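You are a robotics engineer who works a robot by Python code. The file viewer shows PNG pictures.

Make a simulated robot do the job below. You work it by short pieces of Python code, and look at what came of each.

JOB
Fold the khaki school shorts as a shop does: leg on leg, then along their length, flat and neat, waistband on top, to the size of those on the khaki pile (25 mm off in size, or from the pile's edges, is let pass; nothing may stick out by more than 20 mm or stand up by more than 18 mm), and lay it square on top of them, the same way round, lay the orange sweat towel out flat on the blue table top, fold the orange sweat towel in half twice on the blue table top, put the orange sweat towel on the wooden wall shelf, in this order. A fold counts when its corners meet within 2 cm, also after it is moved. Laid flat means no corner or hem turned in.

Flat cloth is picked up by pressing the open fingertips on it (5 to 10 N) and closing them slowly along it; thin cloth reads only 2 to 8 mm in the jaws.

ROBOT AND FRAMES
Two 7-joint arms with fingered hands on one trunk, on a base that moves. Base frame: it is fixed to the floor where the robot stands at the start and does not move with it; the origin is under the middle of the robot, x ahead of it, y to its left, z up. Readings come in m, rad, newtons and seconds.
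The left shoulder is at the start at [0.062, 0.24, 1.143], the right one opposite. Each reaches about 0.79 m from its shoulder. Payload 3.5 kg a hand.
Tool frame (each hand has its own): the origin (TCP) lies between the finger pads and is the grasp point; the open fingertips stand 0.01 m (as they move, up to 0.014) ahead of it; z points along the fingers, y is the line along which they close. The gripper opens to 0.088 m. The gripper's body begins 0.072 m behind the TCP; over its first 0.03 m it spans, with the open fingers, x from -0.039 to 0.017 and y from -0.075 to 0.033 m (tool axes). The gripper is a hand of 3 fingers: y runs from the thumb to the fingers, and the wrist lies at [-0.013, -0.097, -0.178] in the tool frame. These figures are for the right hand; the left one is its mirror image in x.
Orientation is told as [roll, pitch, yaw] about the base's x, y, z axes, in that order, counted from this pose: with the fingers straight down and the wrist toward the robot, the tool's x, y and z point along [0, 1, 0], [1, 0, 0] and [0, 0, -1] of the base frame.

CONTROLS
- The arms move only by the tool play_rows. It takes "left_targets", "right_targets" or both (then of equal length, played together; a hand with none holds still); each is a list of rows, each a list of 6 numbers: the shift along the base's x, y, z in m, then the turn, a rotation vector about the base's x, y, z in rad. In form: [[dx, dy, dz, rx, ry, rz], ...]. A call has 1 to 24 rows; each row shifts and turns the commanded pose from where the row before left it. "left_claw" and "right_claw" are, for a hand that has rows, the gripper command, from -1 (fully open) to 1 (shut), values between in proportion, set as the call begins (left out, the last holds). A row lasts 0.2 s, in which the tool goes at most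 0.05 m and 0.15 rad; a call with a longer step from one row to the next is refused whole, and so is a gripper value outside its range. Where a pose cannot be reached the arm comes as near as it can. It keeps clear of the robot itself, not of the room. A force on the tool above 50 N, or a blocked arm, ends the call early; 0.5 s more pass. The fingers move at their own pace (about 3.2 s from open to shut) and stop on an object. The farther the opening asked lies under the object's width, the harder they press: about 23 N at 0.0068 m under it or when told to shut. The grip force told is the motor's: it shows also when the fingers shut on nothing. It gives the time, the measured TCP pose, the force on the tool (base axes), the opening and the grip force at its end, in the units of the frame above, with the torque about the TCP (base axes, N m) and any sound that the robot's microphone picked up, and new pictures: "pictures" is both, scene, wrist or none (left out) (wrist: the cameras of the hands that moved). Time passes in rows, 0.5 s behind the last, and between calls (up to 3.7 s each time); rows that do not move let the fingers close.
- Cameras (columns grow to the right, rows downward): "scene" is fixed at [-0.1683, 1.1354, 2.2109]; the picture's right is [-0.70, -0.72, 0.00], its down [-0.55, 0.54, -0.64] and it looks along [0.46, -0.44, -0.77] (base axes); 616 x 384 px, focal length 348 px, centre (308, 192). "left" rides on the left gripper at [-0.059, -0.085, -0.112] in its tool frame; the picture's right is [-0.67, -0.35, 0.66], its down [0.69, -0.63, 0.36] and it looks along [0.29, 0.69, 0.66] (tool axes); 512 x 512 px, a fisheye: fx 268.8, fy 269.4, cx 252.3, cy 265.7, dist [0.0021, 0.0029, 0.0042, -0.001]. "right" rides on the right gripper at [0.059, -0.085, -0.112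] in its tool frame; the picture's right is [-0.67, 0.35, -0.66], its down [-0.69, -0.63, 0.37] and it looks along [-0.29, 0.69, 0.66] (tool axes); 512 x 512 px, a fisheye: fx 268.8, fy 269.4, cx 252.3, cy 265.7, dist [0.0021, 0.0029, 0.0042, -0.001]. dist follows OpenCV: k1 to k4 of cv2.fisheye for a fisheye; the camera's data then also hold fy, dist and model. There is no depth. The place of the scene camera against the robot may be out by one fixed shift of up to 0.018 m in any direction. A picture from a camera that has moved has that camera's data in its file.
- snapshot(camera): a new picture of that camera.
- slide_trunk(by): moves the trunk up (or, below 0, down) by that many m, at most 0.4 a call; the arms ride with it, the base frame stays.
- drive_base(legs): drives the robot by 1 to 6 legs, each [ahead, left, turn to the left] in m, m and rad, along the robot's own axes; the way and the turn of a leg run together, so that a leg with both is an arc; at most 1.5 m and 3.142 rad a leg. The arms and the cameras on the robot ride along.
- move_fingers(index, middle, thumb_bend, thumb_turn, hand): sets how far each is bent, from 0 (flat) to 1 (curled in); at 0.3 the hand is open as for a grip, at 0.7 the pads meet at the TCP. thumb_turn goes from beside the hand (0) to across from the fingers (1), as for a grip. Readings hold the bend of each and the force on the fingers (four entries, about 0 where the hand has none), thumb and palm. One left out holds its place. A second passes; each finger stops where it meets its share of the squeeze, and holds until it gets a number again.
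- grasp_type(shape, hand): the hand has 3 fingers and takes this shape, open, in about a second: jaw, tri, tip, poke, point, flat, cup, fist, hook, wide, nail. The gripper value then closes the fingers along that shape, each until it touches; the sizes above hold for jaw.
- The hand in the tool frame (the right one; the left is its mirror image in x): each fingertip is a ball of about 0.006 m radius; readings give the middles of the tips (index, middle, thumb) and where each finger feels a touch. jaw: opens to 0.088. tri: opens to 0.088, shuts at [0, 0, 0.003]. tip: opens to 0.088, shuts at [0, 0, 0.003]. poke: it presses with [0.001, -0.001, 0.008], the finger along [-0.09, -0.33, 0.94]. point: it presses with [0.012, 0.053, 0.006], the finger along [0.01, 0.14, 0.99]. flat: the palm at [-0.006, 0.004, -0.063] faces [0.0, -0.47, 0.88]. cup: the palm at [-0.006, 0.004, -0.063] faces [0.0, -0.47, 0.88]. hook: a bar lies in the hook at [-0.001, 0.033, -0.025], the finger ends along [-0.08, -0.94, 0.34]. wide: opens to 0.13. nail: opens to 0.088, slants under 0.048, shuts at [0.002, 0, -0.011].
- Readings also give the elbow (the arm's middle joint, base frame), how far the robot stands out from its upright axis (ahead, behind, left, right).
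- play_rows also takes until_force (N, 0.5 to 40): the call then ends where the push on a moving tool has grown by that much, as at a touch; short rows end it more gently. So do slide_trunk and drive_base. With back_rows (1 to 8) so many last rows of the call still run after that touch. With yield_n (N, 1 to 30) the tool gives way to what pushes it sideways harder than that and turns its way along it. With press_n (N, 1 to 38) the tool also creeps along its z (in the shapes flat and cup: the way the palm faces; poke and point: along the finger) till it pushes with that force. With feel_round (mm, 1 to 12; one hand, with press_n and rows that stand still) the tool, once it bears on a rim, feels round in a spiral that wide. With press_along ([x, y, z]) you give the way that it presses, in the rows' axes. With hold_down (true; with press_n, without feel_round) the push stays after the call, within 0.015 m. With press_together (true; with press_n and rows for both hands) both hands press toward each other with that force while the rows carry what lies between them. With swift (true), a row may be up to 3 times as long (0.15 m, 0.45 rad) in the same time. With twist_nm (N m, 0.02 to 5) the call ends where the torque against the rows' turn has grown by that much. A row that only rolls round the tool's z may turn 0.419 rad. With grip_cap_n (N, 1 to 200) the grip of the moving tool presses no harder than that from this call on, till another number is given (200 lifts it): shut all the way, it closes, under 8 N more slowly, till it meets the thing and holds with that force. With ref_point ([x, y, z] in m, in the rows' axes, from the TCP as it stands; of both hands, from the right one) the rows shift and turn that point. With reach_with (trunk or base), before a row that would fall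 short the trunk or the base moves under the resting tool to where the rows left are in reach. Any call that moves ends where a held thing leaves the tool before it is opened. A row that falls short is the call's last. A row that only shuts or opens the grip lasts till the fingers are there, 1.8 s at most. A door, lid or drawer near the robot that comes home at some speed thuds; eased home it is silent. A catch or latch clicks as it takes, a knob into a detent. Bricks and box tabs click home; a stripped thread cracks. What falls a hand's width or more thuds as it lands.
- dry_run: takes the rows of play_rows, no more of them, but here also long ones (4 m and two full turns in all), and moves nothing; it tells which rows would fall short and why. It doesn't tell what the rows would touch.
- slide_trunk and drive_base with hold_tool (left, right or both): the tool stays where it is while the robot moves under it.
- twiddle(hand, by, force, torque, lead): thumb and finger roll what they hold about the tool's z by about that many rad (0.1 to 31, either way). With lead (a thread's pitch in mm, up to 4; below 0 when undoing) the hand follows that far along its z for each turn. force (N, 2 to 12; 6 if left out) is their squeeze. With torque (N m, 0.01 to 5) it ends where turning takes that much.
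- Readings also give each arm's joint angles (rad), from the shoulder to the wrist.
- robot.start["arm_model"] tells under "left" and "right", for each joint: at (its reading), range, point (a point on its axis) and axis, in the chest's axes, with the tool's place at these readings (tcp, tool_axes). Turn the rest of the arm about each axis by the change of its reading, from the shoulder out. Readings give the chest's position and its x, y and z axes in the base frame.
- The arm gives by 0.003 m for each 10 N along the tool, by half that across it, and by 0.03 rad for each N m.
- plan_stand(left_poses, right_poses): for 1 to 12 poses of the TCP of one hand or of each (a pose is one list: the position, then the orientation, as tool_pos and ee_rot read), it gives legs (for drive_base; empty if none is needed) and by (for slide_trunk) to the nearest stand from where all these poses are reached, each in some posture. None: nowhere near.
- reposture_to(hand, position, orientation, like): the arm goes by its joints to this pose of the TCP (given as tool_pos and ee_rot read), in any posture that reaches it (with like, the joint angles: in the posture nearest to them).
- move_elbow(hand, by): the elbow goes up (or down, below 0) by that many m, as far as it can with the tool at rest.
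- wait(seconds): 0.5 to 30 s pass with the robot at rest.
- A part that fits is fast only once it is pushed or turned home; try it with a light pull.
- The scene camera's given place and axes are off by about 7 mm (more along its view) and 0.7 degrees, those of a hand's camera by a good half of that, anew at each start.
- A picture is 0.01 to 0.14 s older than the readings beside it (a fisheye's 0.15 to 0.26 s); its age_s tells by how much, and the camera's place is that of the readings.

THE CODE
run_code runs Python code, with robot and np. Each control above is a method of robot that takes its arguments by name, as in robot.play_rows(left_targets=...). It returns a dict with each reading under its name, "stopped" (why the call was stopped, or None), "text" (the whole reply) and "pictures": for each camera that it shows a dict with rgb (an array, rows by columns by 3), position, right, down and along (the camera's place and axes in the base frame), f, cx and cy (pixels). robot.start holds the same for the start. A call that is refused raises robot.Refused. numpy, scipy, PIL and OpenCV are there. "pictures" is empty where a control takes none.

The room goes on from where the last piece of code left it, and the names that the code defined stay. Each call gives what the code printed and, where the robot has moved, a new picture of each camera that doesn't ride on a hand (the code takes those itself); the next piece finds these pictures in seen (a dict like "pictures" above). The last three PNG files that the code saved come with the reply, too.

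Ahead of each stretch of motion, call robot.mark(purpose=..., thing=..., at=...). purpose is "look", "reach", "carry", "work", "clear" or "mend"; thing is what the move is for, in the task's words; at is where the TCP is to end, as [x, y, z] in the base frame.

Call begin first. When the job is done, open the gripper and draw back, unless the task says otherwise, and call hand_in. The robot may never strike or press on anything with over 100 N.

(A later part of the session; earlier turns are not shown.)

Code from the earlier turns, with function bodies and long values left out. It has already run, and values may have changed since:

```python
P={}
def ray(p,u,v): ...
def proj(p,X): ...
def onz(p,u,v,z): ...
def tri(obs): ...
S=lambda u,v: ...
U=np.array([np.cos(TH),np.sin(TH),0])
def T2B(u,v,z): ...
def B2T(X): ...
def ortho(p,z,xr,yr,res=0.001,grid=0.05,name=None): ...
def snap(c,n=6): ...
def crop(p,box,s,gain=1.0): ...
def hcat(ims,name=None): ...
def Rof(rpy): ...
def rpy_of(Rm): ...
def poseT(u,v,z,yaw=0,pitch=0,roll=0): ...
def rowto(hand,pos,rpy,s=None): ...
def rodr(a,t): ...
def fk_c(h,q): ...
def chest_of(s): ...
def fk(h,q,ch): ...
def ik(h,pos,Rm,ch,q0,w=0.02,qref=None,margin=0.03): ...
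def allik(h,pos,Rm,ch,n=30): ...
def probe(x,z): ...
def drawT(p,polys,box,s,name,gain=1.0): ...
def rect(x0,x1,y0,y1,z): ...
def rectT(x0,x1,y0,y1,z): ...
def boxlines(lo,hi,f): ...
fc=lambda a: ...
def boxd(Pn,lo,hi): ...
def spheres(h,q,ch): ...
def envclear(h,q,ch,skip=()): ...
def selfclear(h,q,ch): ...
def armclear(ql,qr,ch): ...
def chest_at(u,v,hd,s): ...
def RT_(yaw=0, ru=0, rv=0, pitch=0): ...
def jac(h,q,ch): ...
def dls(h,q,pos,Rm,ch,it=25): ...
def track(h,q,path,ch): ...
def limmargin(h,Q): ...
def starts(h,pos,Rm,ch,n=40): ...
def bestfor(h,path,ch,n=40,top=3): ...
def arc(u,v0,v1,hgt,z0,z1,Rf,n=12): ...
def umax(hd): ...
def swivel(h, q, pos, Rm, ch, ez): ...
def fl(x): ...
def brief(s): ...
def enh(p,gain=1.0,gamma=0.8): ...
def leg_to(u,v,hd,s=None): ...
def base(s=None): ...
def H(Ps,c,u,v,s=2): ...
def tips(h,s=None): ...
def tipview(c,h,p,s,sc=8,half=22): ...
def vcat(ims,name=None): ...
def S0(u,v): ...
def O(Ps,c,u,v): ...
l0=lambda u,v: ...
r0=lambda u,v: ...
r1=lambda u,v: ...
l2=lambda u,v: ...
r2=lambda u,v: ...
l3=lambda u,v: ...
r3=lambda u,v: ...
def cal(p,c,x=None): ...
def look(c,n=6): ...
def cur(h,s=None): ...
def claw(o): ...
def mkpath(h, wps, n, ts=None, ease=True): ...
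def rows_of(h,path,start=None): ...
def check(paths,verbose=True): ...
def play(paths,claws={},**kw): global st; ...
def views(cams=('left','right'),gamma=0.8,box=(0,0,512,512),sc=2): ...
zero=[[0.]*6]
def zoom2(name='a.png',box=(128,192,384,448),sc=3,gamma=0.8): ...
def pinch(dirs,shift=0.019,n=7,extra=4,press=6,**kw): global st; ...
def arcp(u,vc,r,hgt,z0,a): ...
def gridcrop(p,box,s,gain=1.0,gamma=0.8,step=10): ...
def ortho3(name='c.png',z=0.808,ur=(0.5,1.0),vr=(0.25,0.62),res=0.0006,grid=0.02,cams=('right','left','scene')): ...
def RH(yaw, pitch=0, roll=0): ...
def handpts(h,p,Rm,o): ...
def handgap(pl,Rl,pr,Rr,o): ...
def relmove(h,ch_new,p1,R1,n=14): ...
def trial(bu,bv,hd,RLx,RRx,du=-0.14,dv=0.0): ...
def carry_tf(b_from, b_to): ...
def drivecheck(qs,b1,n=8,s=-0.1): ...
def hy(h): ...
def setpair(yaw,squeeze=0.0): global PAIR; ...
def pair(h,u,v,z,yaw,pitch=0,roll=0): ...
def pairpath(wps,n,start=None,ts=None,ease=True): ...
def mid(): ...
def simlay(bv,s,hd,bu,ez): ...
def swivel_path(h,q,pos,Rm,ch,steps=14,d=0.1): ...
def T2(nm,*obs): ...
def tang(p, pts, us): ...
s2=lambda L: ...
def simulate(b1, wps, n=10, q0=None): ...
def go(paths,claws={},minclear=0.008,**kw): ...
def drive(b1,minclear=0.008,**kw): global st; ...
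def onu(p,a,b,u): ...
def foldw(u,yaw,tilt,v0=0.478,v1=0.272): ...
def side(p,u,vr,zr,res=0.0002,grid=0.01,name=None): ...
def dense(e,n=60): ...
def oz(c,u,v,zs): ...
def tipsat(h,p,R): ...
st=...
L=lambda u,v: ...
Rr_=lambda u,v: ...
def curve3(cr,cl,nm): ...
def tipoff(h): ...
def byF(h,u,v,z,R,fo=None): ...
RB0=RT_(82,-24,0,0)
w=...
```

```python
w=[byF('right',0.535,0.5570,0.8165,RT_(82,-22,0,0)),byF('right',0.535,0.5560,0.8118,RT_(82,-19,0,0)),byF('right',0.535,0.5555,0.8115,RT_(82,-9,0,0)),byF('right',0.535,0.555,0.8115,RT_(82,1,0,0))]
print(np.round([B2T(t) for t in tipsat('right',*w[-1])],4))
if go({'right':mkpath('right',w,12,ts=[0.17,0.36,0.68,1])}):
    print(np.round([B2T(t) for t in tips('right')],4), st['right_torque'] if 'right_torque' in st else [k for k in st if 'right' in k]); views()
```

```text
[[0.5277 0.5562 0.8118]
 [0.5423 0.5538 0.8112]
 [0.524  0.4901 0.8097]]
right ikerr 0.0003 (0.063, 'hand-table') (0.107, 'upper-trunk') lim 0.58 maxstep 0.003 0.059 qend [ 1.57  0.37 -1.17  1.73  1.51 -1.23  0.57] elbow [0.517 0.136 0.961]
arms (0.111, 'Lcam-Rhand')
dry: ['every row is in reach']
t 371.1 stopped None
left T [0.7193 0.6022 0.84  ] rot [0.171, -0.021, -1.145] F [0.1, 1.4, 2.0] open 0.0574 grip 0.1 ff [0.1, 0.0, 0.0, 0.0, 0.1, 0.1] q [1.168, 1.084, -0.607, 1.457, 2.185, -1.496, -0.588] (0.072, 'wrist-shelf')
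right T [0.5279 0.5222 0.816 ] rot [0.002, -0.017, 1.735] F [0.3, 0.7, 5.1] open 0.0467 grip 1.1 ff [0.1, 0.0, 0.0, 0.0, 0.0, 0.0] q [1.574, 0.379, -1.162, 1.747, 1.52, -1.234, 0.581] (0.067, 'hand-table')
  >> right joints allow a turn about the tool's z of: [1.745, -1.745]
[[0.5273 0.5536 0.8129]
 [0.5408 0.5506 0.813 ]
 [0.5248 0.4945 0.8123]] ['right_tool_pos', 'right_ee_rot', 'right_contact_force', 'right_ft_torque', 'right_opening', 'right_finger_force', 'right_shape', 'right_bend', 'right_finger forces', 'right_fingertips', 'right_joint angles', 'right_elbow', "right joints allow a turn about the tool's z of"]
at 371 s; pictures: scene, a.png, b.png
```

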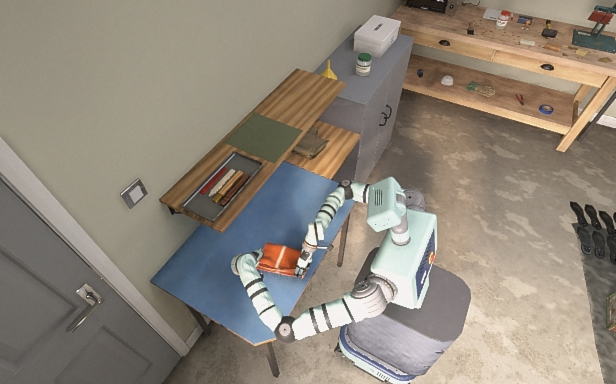

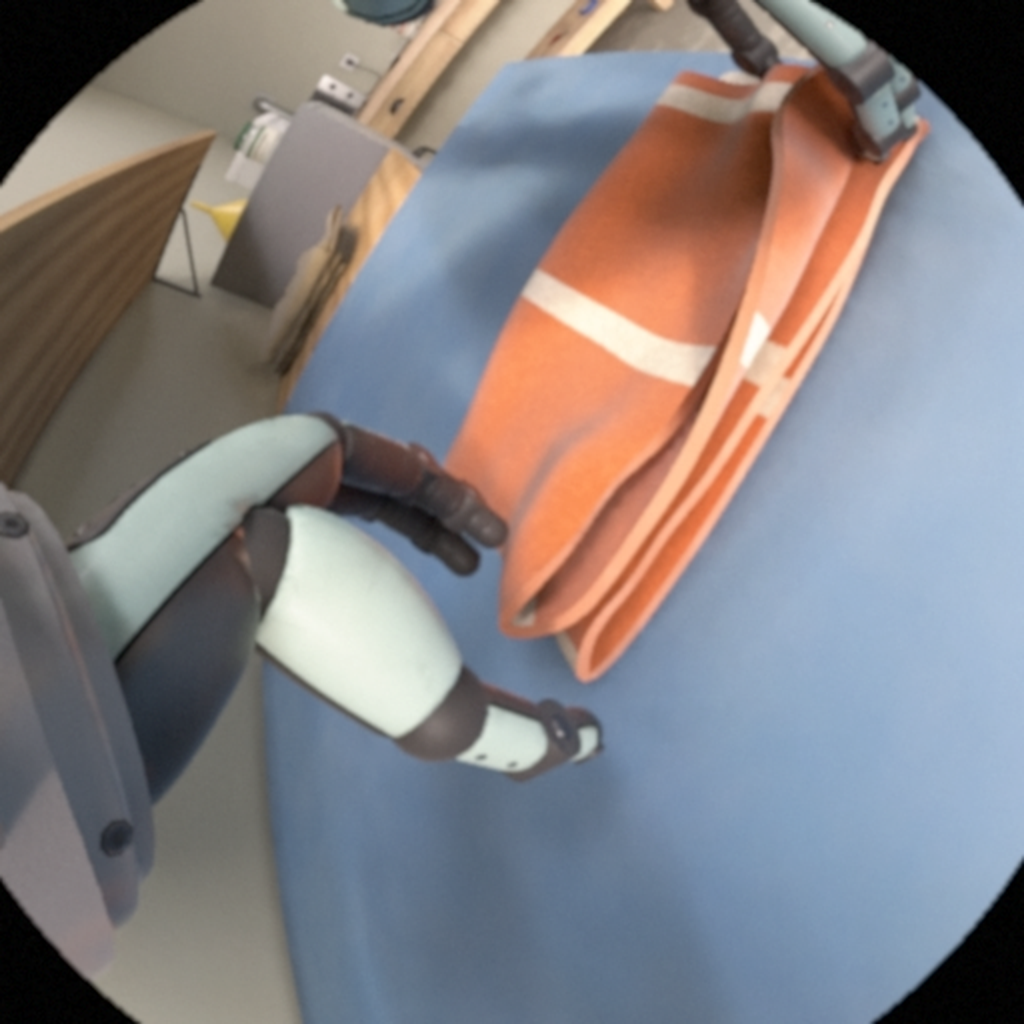

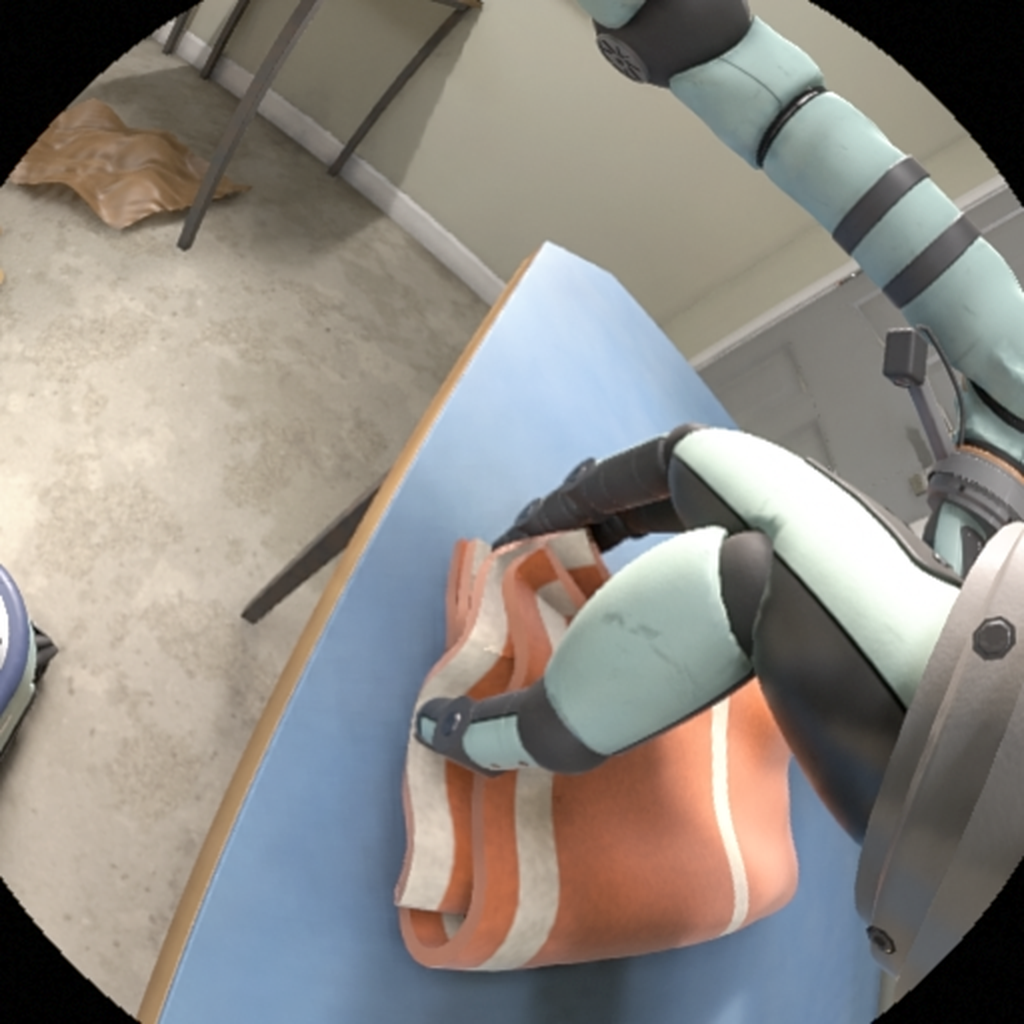

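```python
p,R=cur('right'); d=-R[:,1]; d[2]=0; d/=np.linalg.norm(d)
robot.mark(purpose='work',thing='orange sweat towel: draw the inner layer back',at=fl(p+0.012*d))
st=robot.play_rows(right_targets=[fl(d*0.012/5)+[0,0,0]]*5+zero*1,right_claw=claw(0.078),press_n=5); brief(st)
print(np.round([B2T(t) for t in tips('right')],4), st['right_ft_torque']); views()
```

```text
t 372.8 stopped None
left T [0.7193 0.6024 0.84  ] rot [0.171, -0.021, -1.145] F [0.0, 1.3, 1.9] open 0.0574 grip 0.0 ff [0.0, 0.0, 0.0, 0.0, 0.0, 0.0] q [1.168, 1.084, -0.609, 1.459, 2.185, -1.496, -0.588] (0.072, 'wrist-shelf')
right T [0.5267 0.5111 0.8131] rot [0.003, -0.023, 1.735] F [0.0, 2.8, 3.6] open 0.0731 grip 2.0 ff [0.0, 0.1, 0.0, 0.0, 0.0, 0.0] q [1.553, 0.415, -1.162, 1.791, 1.51, -1.229, 0.583] (0.064, 'hand-table')
  >> right joints allow a turn about the tool's z of: [1.745, -1.92]
[[0.5267 0.547  0.8096]
 [0.5413 0.55   0.8107]
 [0.5212 0.4725 0.8084]] [-0.15, 0.03, 0.11]
at 373 s; pictures: scene, a.png, b.png
```

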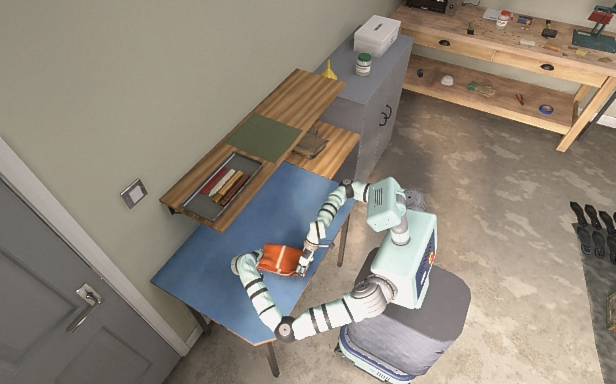

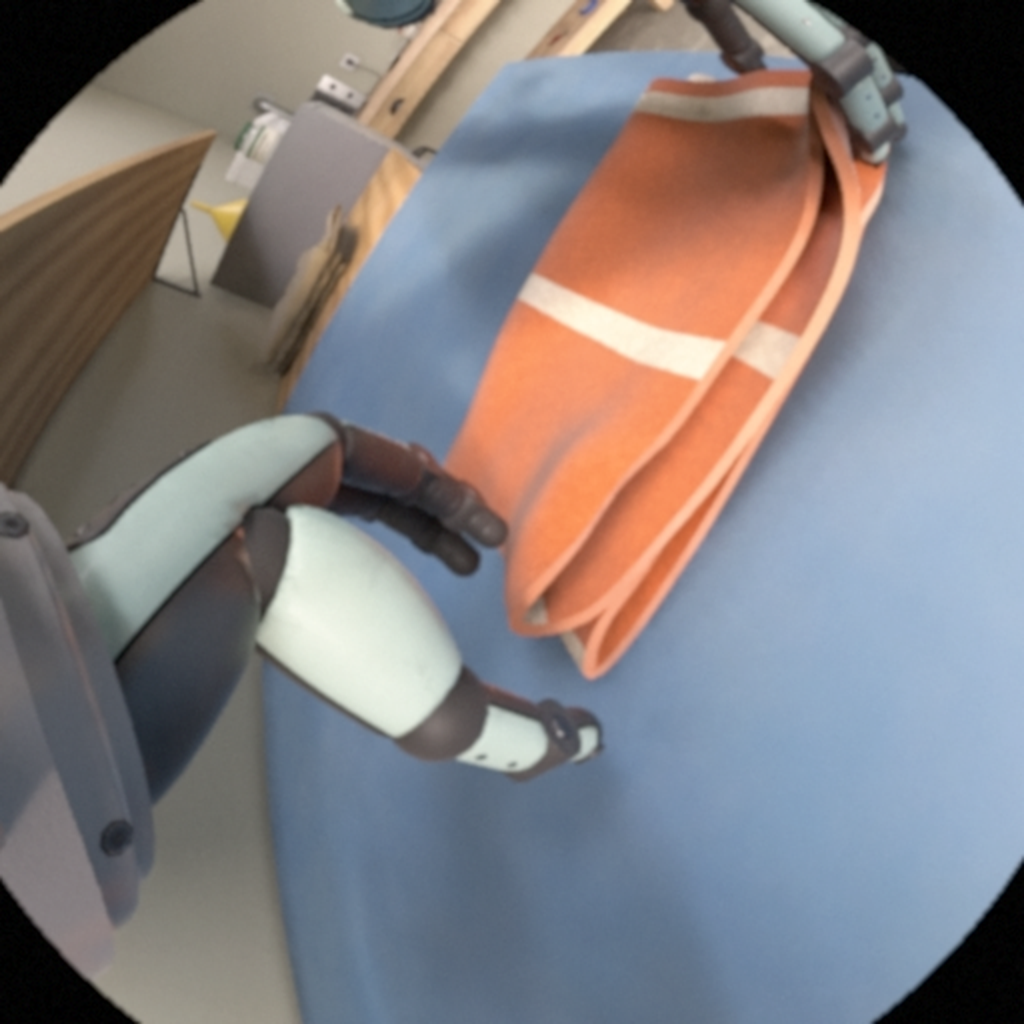

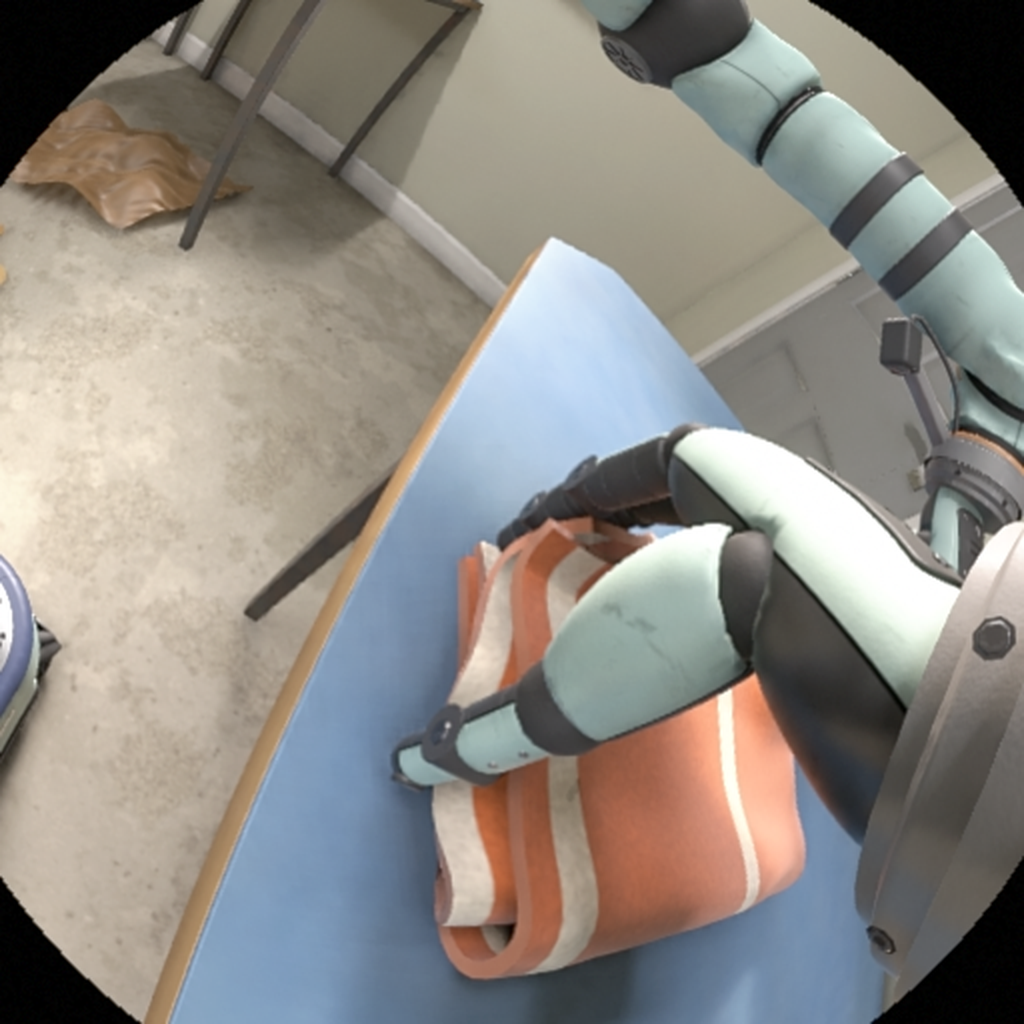

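```python
P['left']=look('left',10); P['right']=look('right',10)
gridcrop(P['right'],(215,240,335,345),8).save('a.png')
gridcrop(P['left'],(375,10,475,130),8).save('b.png')
ortho3('c.png',0.815,(0.49,0.79),(0.40,0.64),0.0004,0.02)
```

```text
at 373 s; pictures: a.png, b.png, c.png
```

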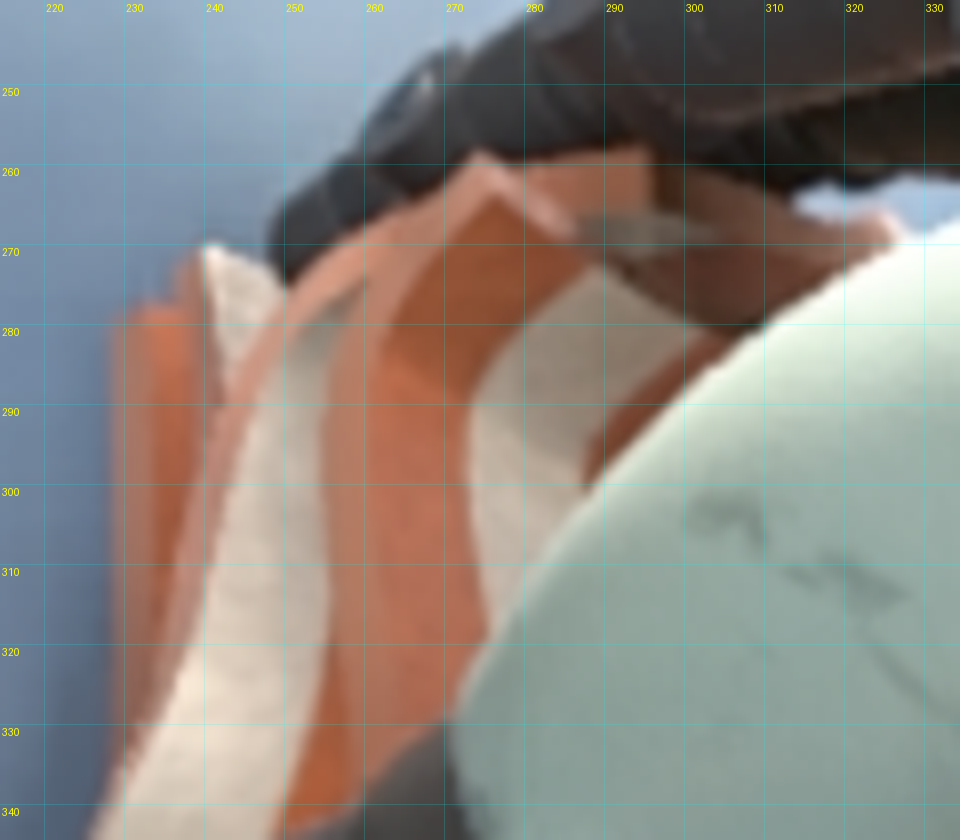

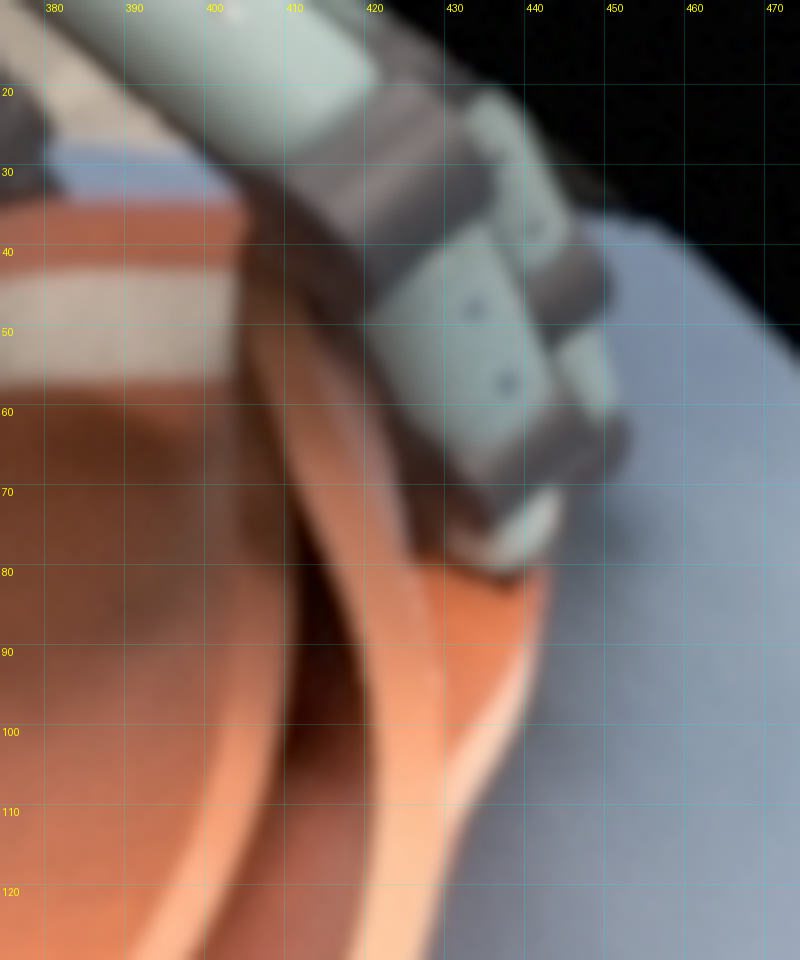

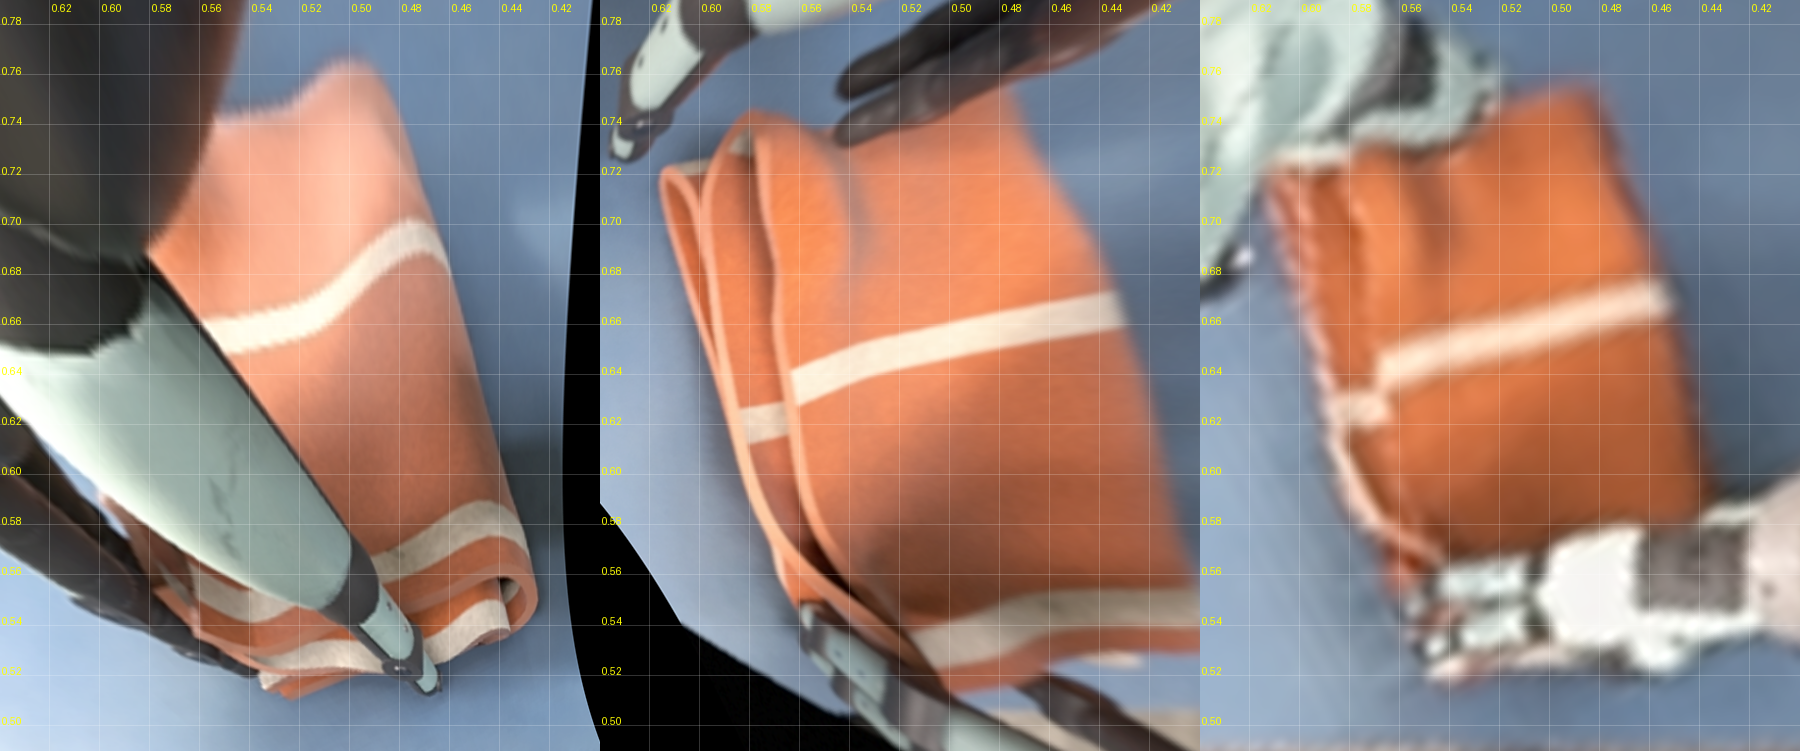

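```python
def onu(p,uv,u):
    A=onz(p,uv[0],uv[1],0.8); C=np.array(p['position']); t=(u-C@U)/((A-C)@U); return C+t*(A-C)
for nm,pts in [('L3',[(229,340),(236,318),(241,298),(247,283),(256,272),(272,263),(294,262)]),('L4',[(256,340),(260,315),(259,295),(263,277),(274,260)])]:
  for u0 in (0.521,0.525,0.529):
    X=np.array([B2T(onu(P['right'],q,u0)) for q in pts]); L_=np.sum(np.linalg.norm(np.diff(X,axis=0),axis=1))
    print(nm,u0,np.round(X[:,1:],3).tolist(),'lands',round(X[0,1]+L_,4))
oz('right',240,270,[0.808,0.812]); oz('right',231,279,[0.802,0.806])
T2('L4 stripe a',L(403,43),Rr_(288,273)); T2('L4 stripe b',L(403,57),Rr_(302,281))
print(np.round(B2T(np.array(P['right']['position'])),3))
```

```text
L3 0.521 [[0.493, 0.817], [0.506, 0.816], [0.519, 0.815], [0.53, 0.816], [0.535, 0.821], [0.536, 0.834], [0.527, 0.851]] lands 0.5698
L3 0.525 [[0.496, 0.81], [0.51, 0.81], [0.525, 0.808], [0.536, 0.809], [0.542, 0.815], [0.542, 0.828], [0.533, 0.847]] lands 0.5784
L3 0.529 [[0.5, 0.803], [0.515, 0.803], [0.53, 0.801], [0.542, 0.802], [0.548, 0.808], [0.548, 0.823], [0.539, 0.842]] lands 0.587
L4 0.521 [[0.488, 0.838], [0.502, 0.836], [0.515, 0.83], [0.528, 0.829], [0.537, 0.835]] lands 0.5401
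L4 0.525 [[0.491, 0.832], [0.506, 0.83], [0.52, 0.825], [0.534, 0.824], [0.544, 0.829]] lands 0.5467
L4 0.529 [[0.495, 0.827], [0.51, 0.825], [0.525, 0.819], [0.54, 0.818], [0.55, 0.824]] lands 0.5534
right (240, 270) [(np.float64(0.5179), np.float64(0.5412), np.float64(0.808)), (np.float64(0.5158), np.float64(0.5375), np.float64(0.812))]
right (231, 279) [(np.float64(0.5174), np.float64(0.5362), np.float64(0.802)), (np.float64(0.5154), np.float64(0.5329), np.float64(0.806))]
L4 stripe a [0.537 0.536 0.834] [0.0043 0.0043]
L4 stripe b [0.549 0.542 0.833] [0.0024 0.0024]
[0.46  0.437 0.92 ]
at 373 s; pictures: none, as the robot has not moved
```

```python
fo=np.array([-0.0022,0.0395,0.003])
w=[byF('right',0.5345,0.551,0.8185,RT_(82,-9,0,0),fo),byF('right',0.536,0.553,0.8215,RT_(87,-21,0,0),fo),byF('right',0.538,0.555,0.822,RT_(103,-21,-4,0),fo)]
robot.mark(purpose='mend',thing='orange sweat towel: take both top layers at the near corner to lay fold 2 again',at=fl(w[-1][0]))
if go({'right':mkpath('right',w,10)},claws={'right':0.066}):
    print(np.round([B2T(t) for t in tips('right')],4)); views()
```

```text
right ikerr 0.0004 (0.066, 'hand-table') (0.111, 'upper-trunk') lim 0.58 maxstep 0.006 0.088 qend [ 1.83  0.18 -1.2   1.32  2.05 -1.65  0.21] elbow [0.515 0.215 1.023]
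arms (0.105, 'Lwrist-Rwrist')
dry: ['every row is in reach']
t 374.4 stopped stopped in row 6 (right hand): the held thing left the tool; the commanded pose is now the measured one
left T [0.7194 0.6028 0.8399] rot [0.171, -0.021, -1.145] F [0.1, 1.2, 2.1] open 0.0574 grip 0.0 ff [0.0, 0.0, 0.0, 0.0, 0.0, 0.0] q [1.168, 1.084, -0.609, 1.461, 2.183, -1.496, -0.586] (0.072, 'wrist-shelf')
right T [0.5291 0.5158 0.8345] rot [-0.017, 0.29, 1.791] F [1.4, -0.5, -1.0] open 0.0626 grip 0.1 ff [0.0, 0.0, 0.0, 0.0, 0.0, 0.1] q [1.806, 0.283, -1.239, 1.553, 1.868, -1.499, 0.583] (0.083, 'hand-table')
  >> right joints allow a turn about the tool's z of: [1.047, -1.222]
  >> stopped in row 6 (right hand): the held thing left the tool; the commanded pose is now the measured one
at 375 s; pictures: scene
```

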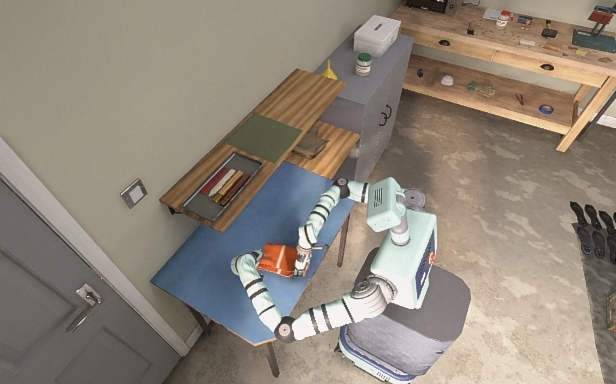

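```python
print(np.round([B2T(t) for t in tips('right')],4)); views()
```

```text
[[0.5276 0.5505 0.8211]
 [0.5409 0.5501 0.8214]
 [0.5253 0.4787 0.8424]]
at 375 s; pictures: a.png, b.png
```

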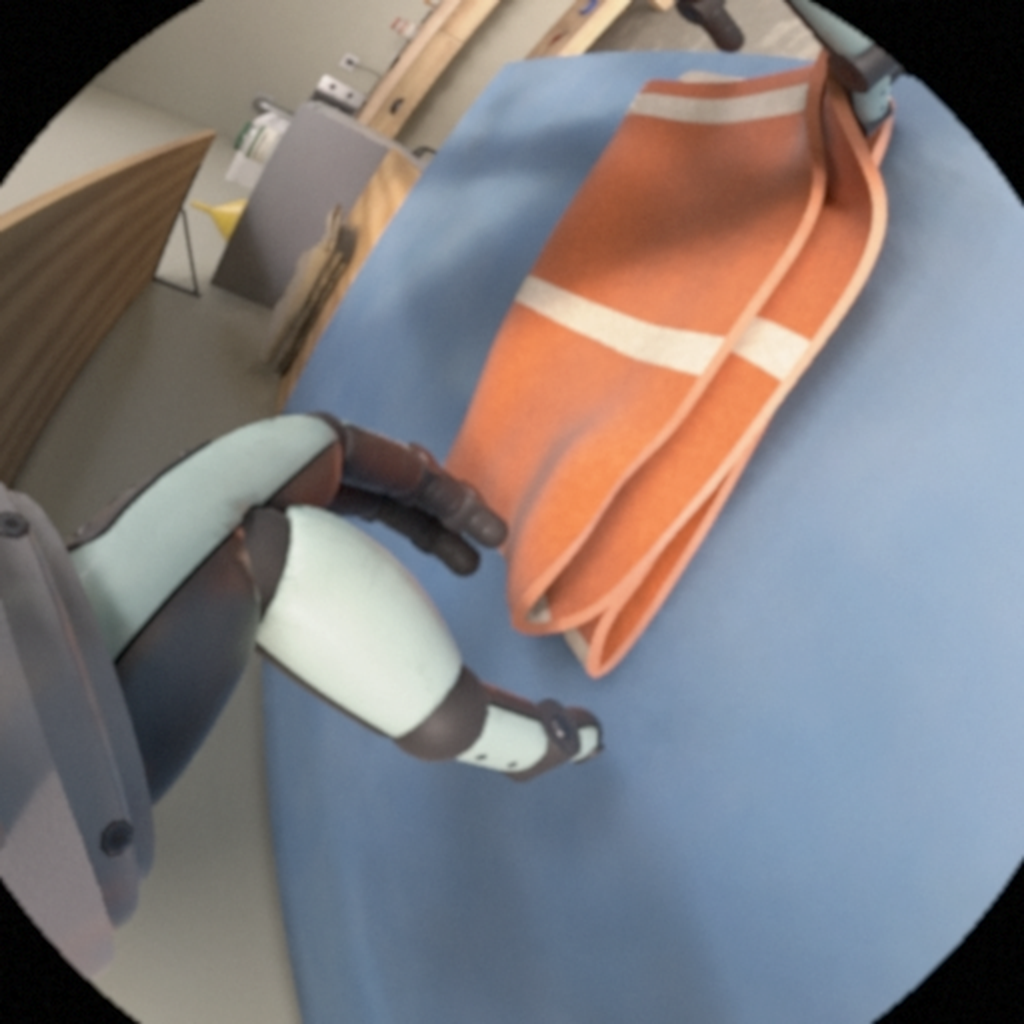

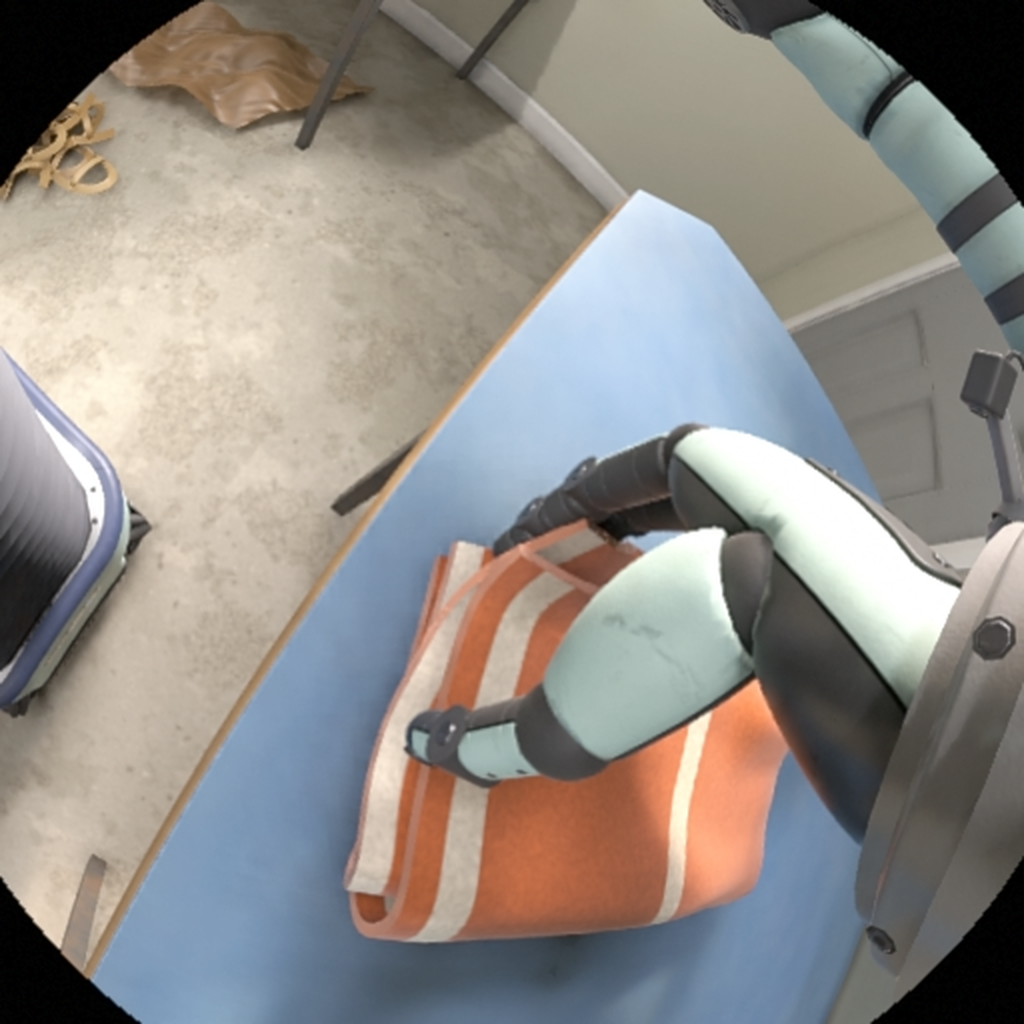

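```python
P['left']=look('left',10); P['right']=look('right',10)
gridcrop(P['right'],(190,240,330,360),7).save('a.png')
gridcrop(P['left'],(375,10,475,130),8).save('b.png')
gridcrop(P['left'],(235,255,335,355),8).save('c.png')
```

```text
at 375 s; pictures: a.png, b.png, c.png
```

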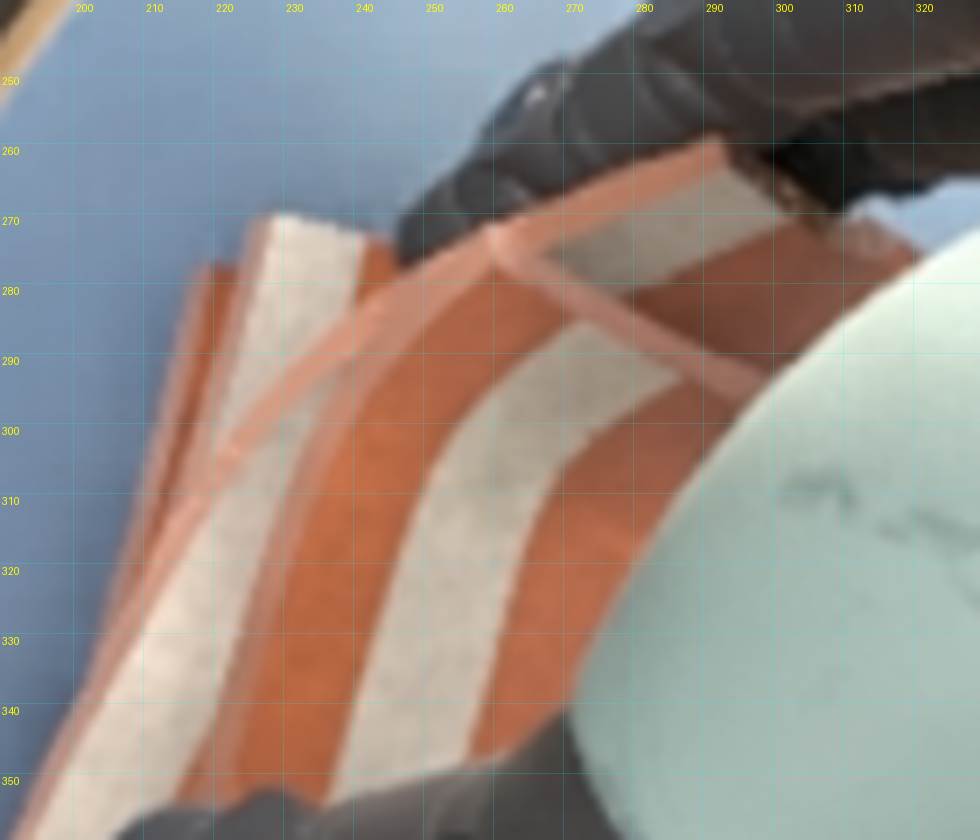

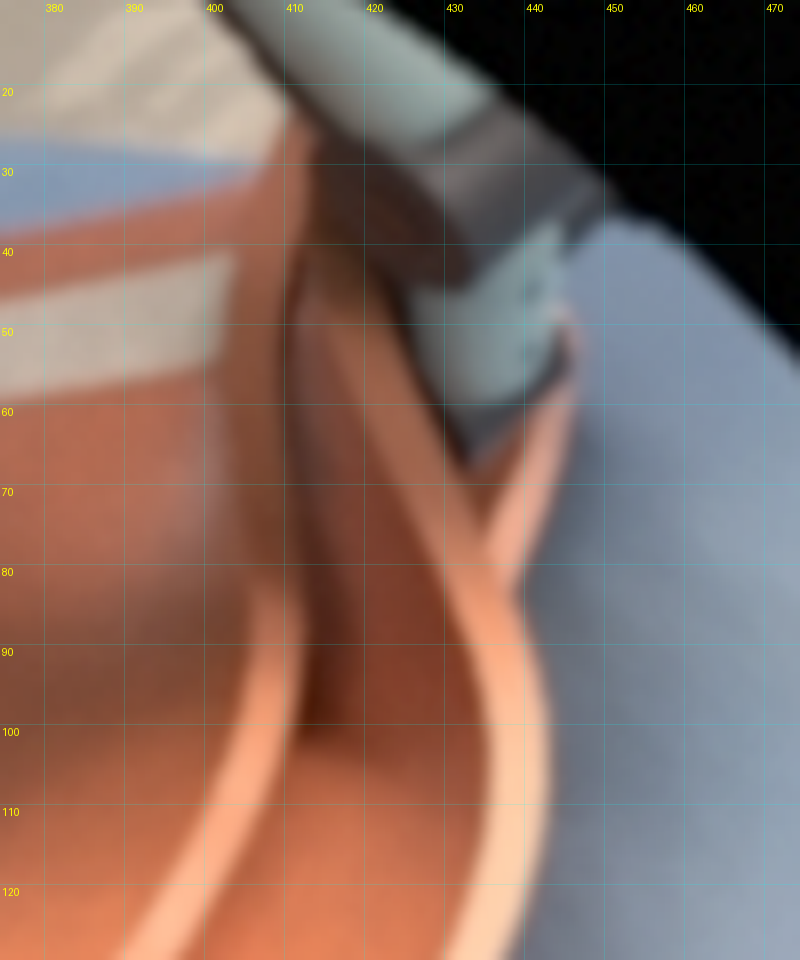

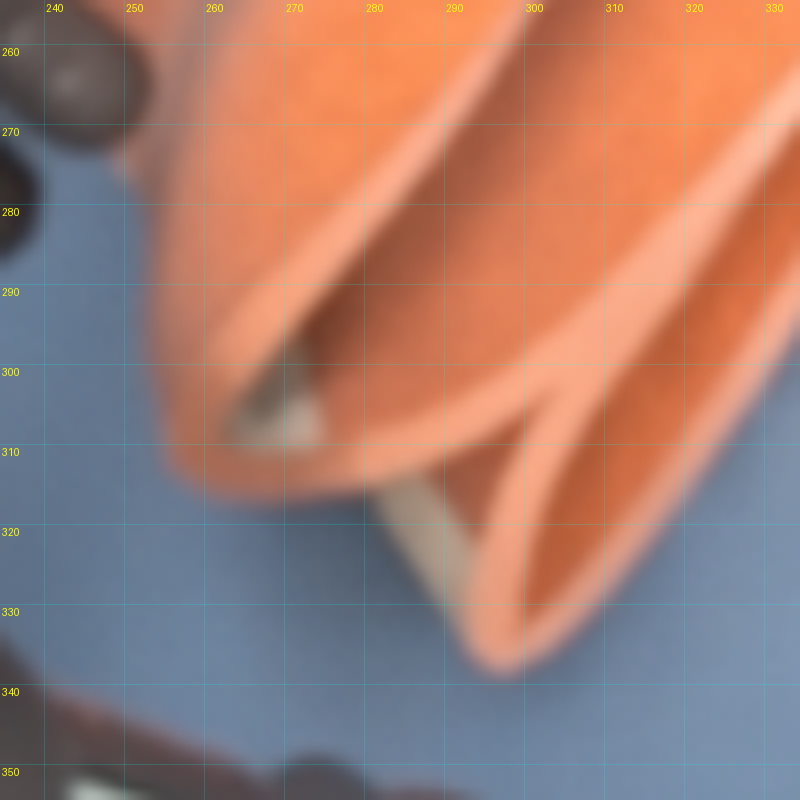

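```python
T2('L4 stripe a',L(404,41),Rr_(273,285)); T2('L4 stripe b',L(402,55),Rr_(287,294)); T2('L4 corner',L(408,32),Rr_(260,275))
T2('L3 corner',L(411,22),Rr_(292,260)); T2('L2 corner',L(445,48),Rr_(228,270))
oz('right',228,270,[0.808,0.811]); oz('right',219,277,[0.803,0.805])
for nm,pts,us in [('L3',[(194,357),(208,328),(222,304),(240,286),(262,272),(292,260)],(0.519,0.522,0.525)),('L4',[(222,352),(229,323),(236,302),(246,286),(260,274)],(0.525,0.528,0.531))]:
  for u0 in us:
    X=np.array([B2T(onu(P['right'],q,u0)) for q in pts]); L_=np.sum(np.linalg.norm(np.diff(X,axis=0),axis=1))
    print(nm,u0,np.round(X[:,1:],3).tolist(),'lands',round(X[0,1]+L_,4))
oz('left',257,312,[0.83,0.836,0.84]); oz('left',296,335,[0.808,0.812])
oz('left',275,287,[0.826,0.832,0.838]); oz('left',290,307,[0.818,0.824,0.83])
```

```text
L4 stripe a [0.538 0.539 0.837] [0.0039 0.0039]
L4 stripe b [0.55  0.543 0.834] [0.0024 0.0024]
L4 corner [0.528 0.537 0.837] [0.0051 0.0051]
L3 corner [0.533 0.551 0.851] [0.0039 0.0039]
L2 corner [0.515 0.541 0.812] [0. 0.]
right (228, 270) [(np.float64(0.5162), np.float64(0.5426), np.float64(0.808)), (np.float64(0.5152), np.float64(0.5413), np.float64(0.811))]
right (219, 277) [(np.float64(0.5153), np.float64(0.5368), np.float64(0.803)), (np.float64(0.5146), np.float64(0.536), np.float64(0.805))]
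L3 0.519 [[0.483, 0.83], [0.501, 0.825], [0.517, 0.824], [0.529, 0.833], [0.536, 0.848], [0.539, 0.87]] lands 0.5713
L3 0.522 [[0.484, 0.823], [0.503, 0.818], [0.52, 0.816], [0.532, 0.826], [0.54, 0.842], [0.543, 0.865]] lands 0.5769
L3 0.525 [[0.484, 0.815], [0.504, 0.81], [0.522, 0.808], [0.535, 0.818], [0.543, 0.835], [0.547, 0.859]] lands 0.5825
L4 0.525 [[0.492, 0.843], [0.509, 0.832], [0.523, 0.826], [0.534, 0.826], [0.542, 0.834]] lands 0.5501
L4 0.528 [[0.493, 0.837], [0.51, 0.826], [0.525, 0.819], [0.537, 0.819], [0.545, 0.828]] lands 0.554
L4 0.531 [[0.494, 0.831], [0.512, 0.819], [0.528, 0.812], [0.54, 0.812], [0.549, 0.821]] lands 0.558
left (257, 312) [(np.float64(0.7302), np.float64(0.5925), np.float64(0.83)), (np.float64(0.7248), np.float64(0.5974), np.float64(0.836)), (np.float64(0.7212), np.float64(0.6007), np.float64(0.84))]
left (296, 335) [(np.float64(0.7252), np.float64(0.6102), np.float64(0.808)), (np.float64(0.7223), np.float64(0.6124), np.float64(0.812))]
left (275, 287) [(np.float64(0.7132), np.float64(0.5849), np.float64(0.826)), (np.float64(0.7089), np.float64(0.5901), np.float64(0.832)), (np.float64(0.7046), np.float64(0.5952), np.float64(0.838))]
left (290, 307) [(np.float64(0.7143), np.float64(0.5979), np.float64(0.818)), (np.float64(0.7102), np.float64(0.602), np.float64(0.824)), (np.float64(0.7062), np.float64(0.6062), np.float64(0.83))]
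at 375 s; pictures: none, as the robot has not moved
```

```python
foL,toL=tipoff('left'); print(foL,toL)
RPl=RT_(-75,0,-8,0); RPr=RT_(104,-20,-3,0)
wl=[byF('left',0.7205,0.566,0.8365,RT_(-78,0,-9,0),np.array([foL[0],0.029,0.003])),byF('left',0.718,0.567,0.8295,RPl,np.array([foL[0],0.0265,0.003]))]
wr=[byF('right',0.5355,0.5515,0.8225,RT_(90,-22,-1,0),np.array([-0.0022,0.034,0.003])),byF('right',0.537,0.5515,0.8225,RPr,np.array([-0.0022,0.031,0.003]))]
if go({'left':mkpath('left',wl,6),'right':mkpath('right',wr,6)},claws={'left':0.040,'right':0.049}):
    for h in ('left','right'): print(np.round([B2T(t) for t in tips(h)],4))
views()
```

```text
[0.0021 0.0358 0.0022] [ 0.0007 -0.0372  0.0028]
left ikerr 0.0003 (0.075, 'wrist-shelf') (0.22, 'upper-trunk') lim 0.69 maxstep 0.004 0.031 qend [ 1.12  1.11 -0.62  1.55  2.08 -1.38 -0.43] elbow [0.419 0.819 0.962]
right ikerr 0.0003 (0.08, 'hand-table') (0.111, 'upper-trunk') lim 0.57 maxstep 0.004 0.079 qend [ 1.81  0.17 -1.19  1.3   2.06 -1.64  0.18] elbow [0.514 0.217 1.018]
arms (0.086, 'Lcam-Rhand')
dry: ['every row is in reach']
t 376.2 stopped None
left T [0.7087 0.5918 0.8307] rot [0.133, -0.038, -1.005] F [-0.2, 0.7, -0.6] open 0.04 grip 0.1 ff [0.0, 0.0, 0.0, 0.0, 0.0, 0.1] q [1.121, 1.112, -0.618, 1.567, 2.082, -1.374, -0.424] (0.082, 'hand-table')
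right T [0.5421 0.5231 0.836 ] rot [0.035, 0.349, 2.119] F [-0.4, -0.4, 0.1] open 0.0493 grip 0.1 ff [0.0, 0.0, 0.1, 0.0, 0.1, 0.0] q [1.812, 0.176, -1.185, 1.314, 2.066, -1.648, 0.183] (0.083, 'hand-table')
  >> left joints allow a turn about the tool's z of: [1.571, -1.396]
  >> right joints allow a turn about the tool's z of: [1.222, -0.698]
[[0.7116 0.5653 0.8282]
 [0.7238 0.5693 0.8299]
 [0.7023 0.6169 0.8281]]
[[0.5299 0.5476 0.8235]
 [0.5442 0.5517 0.8226]
 [0.549  0.4945 0.844 ]]
at 376 s; pictures: scene, a.png, b.png
```

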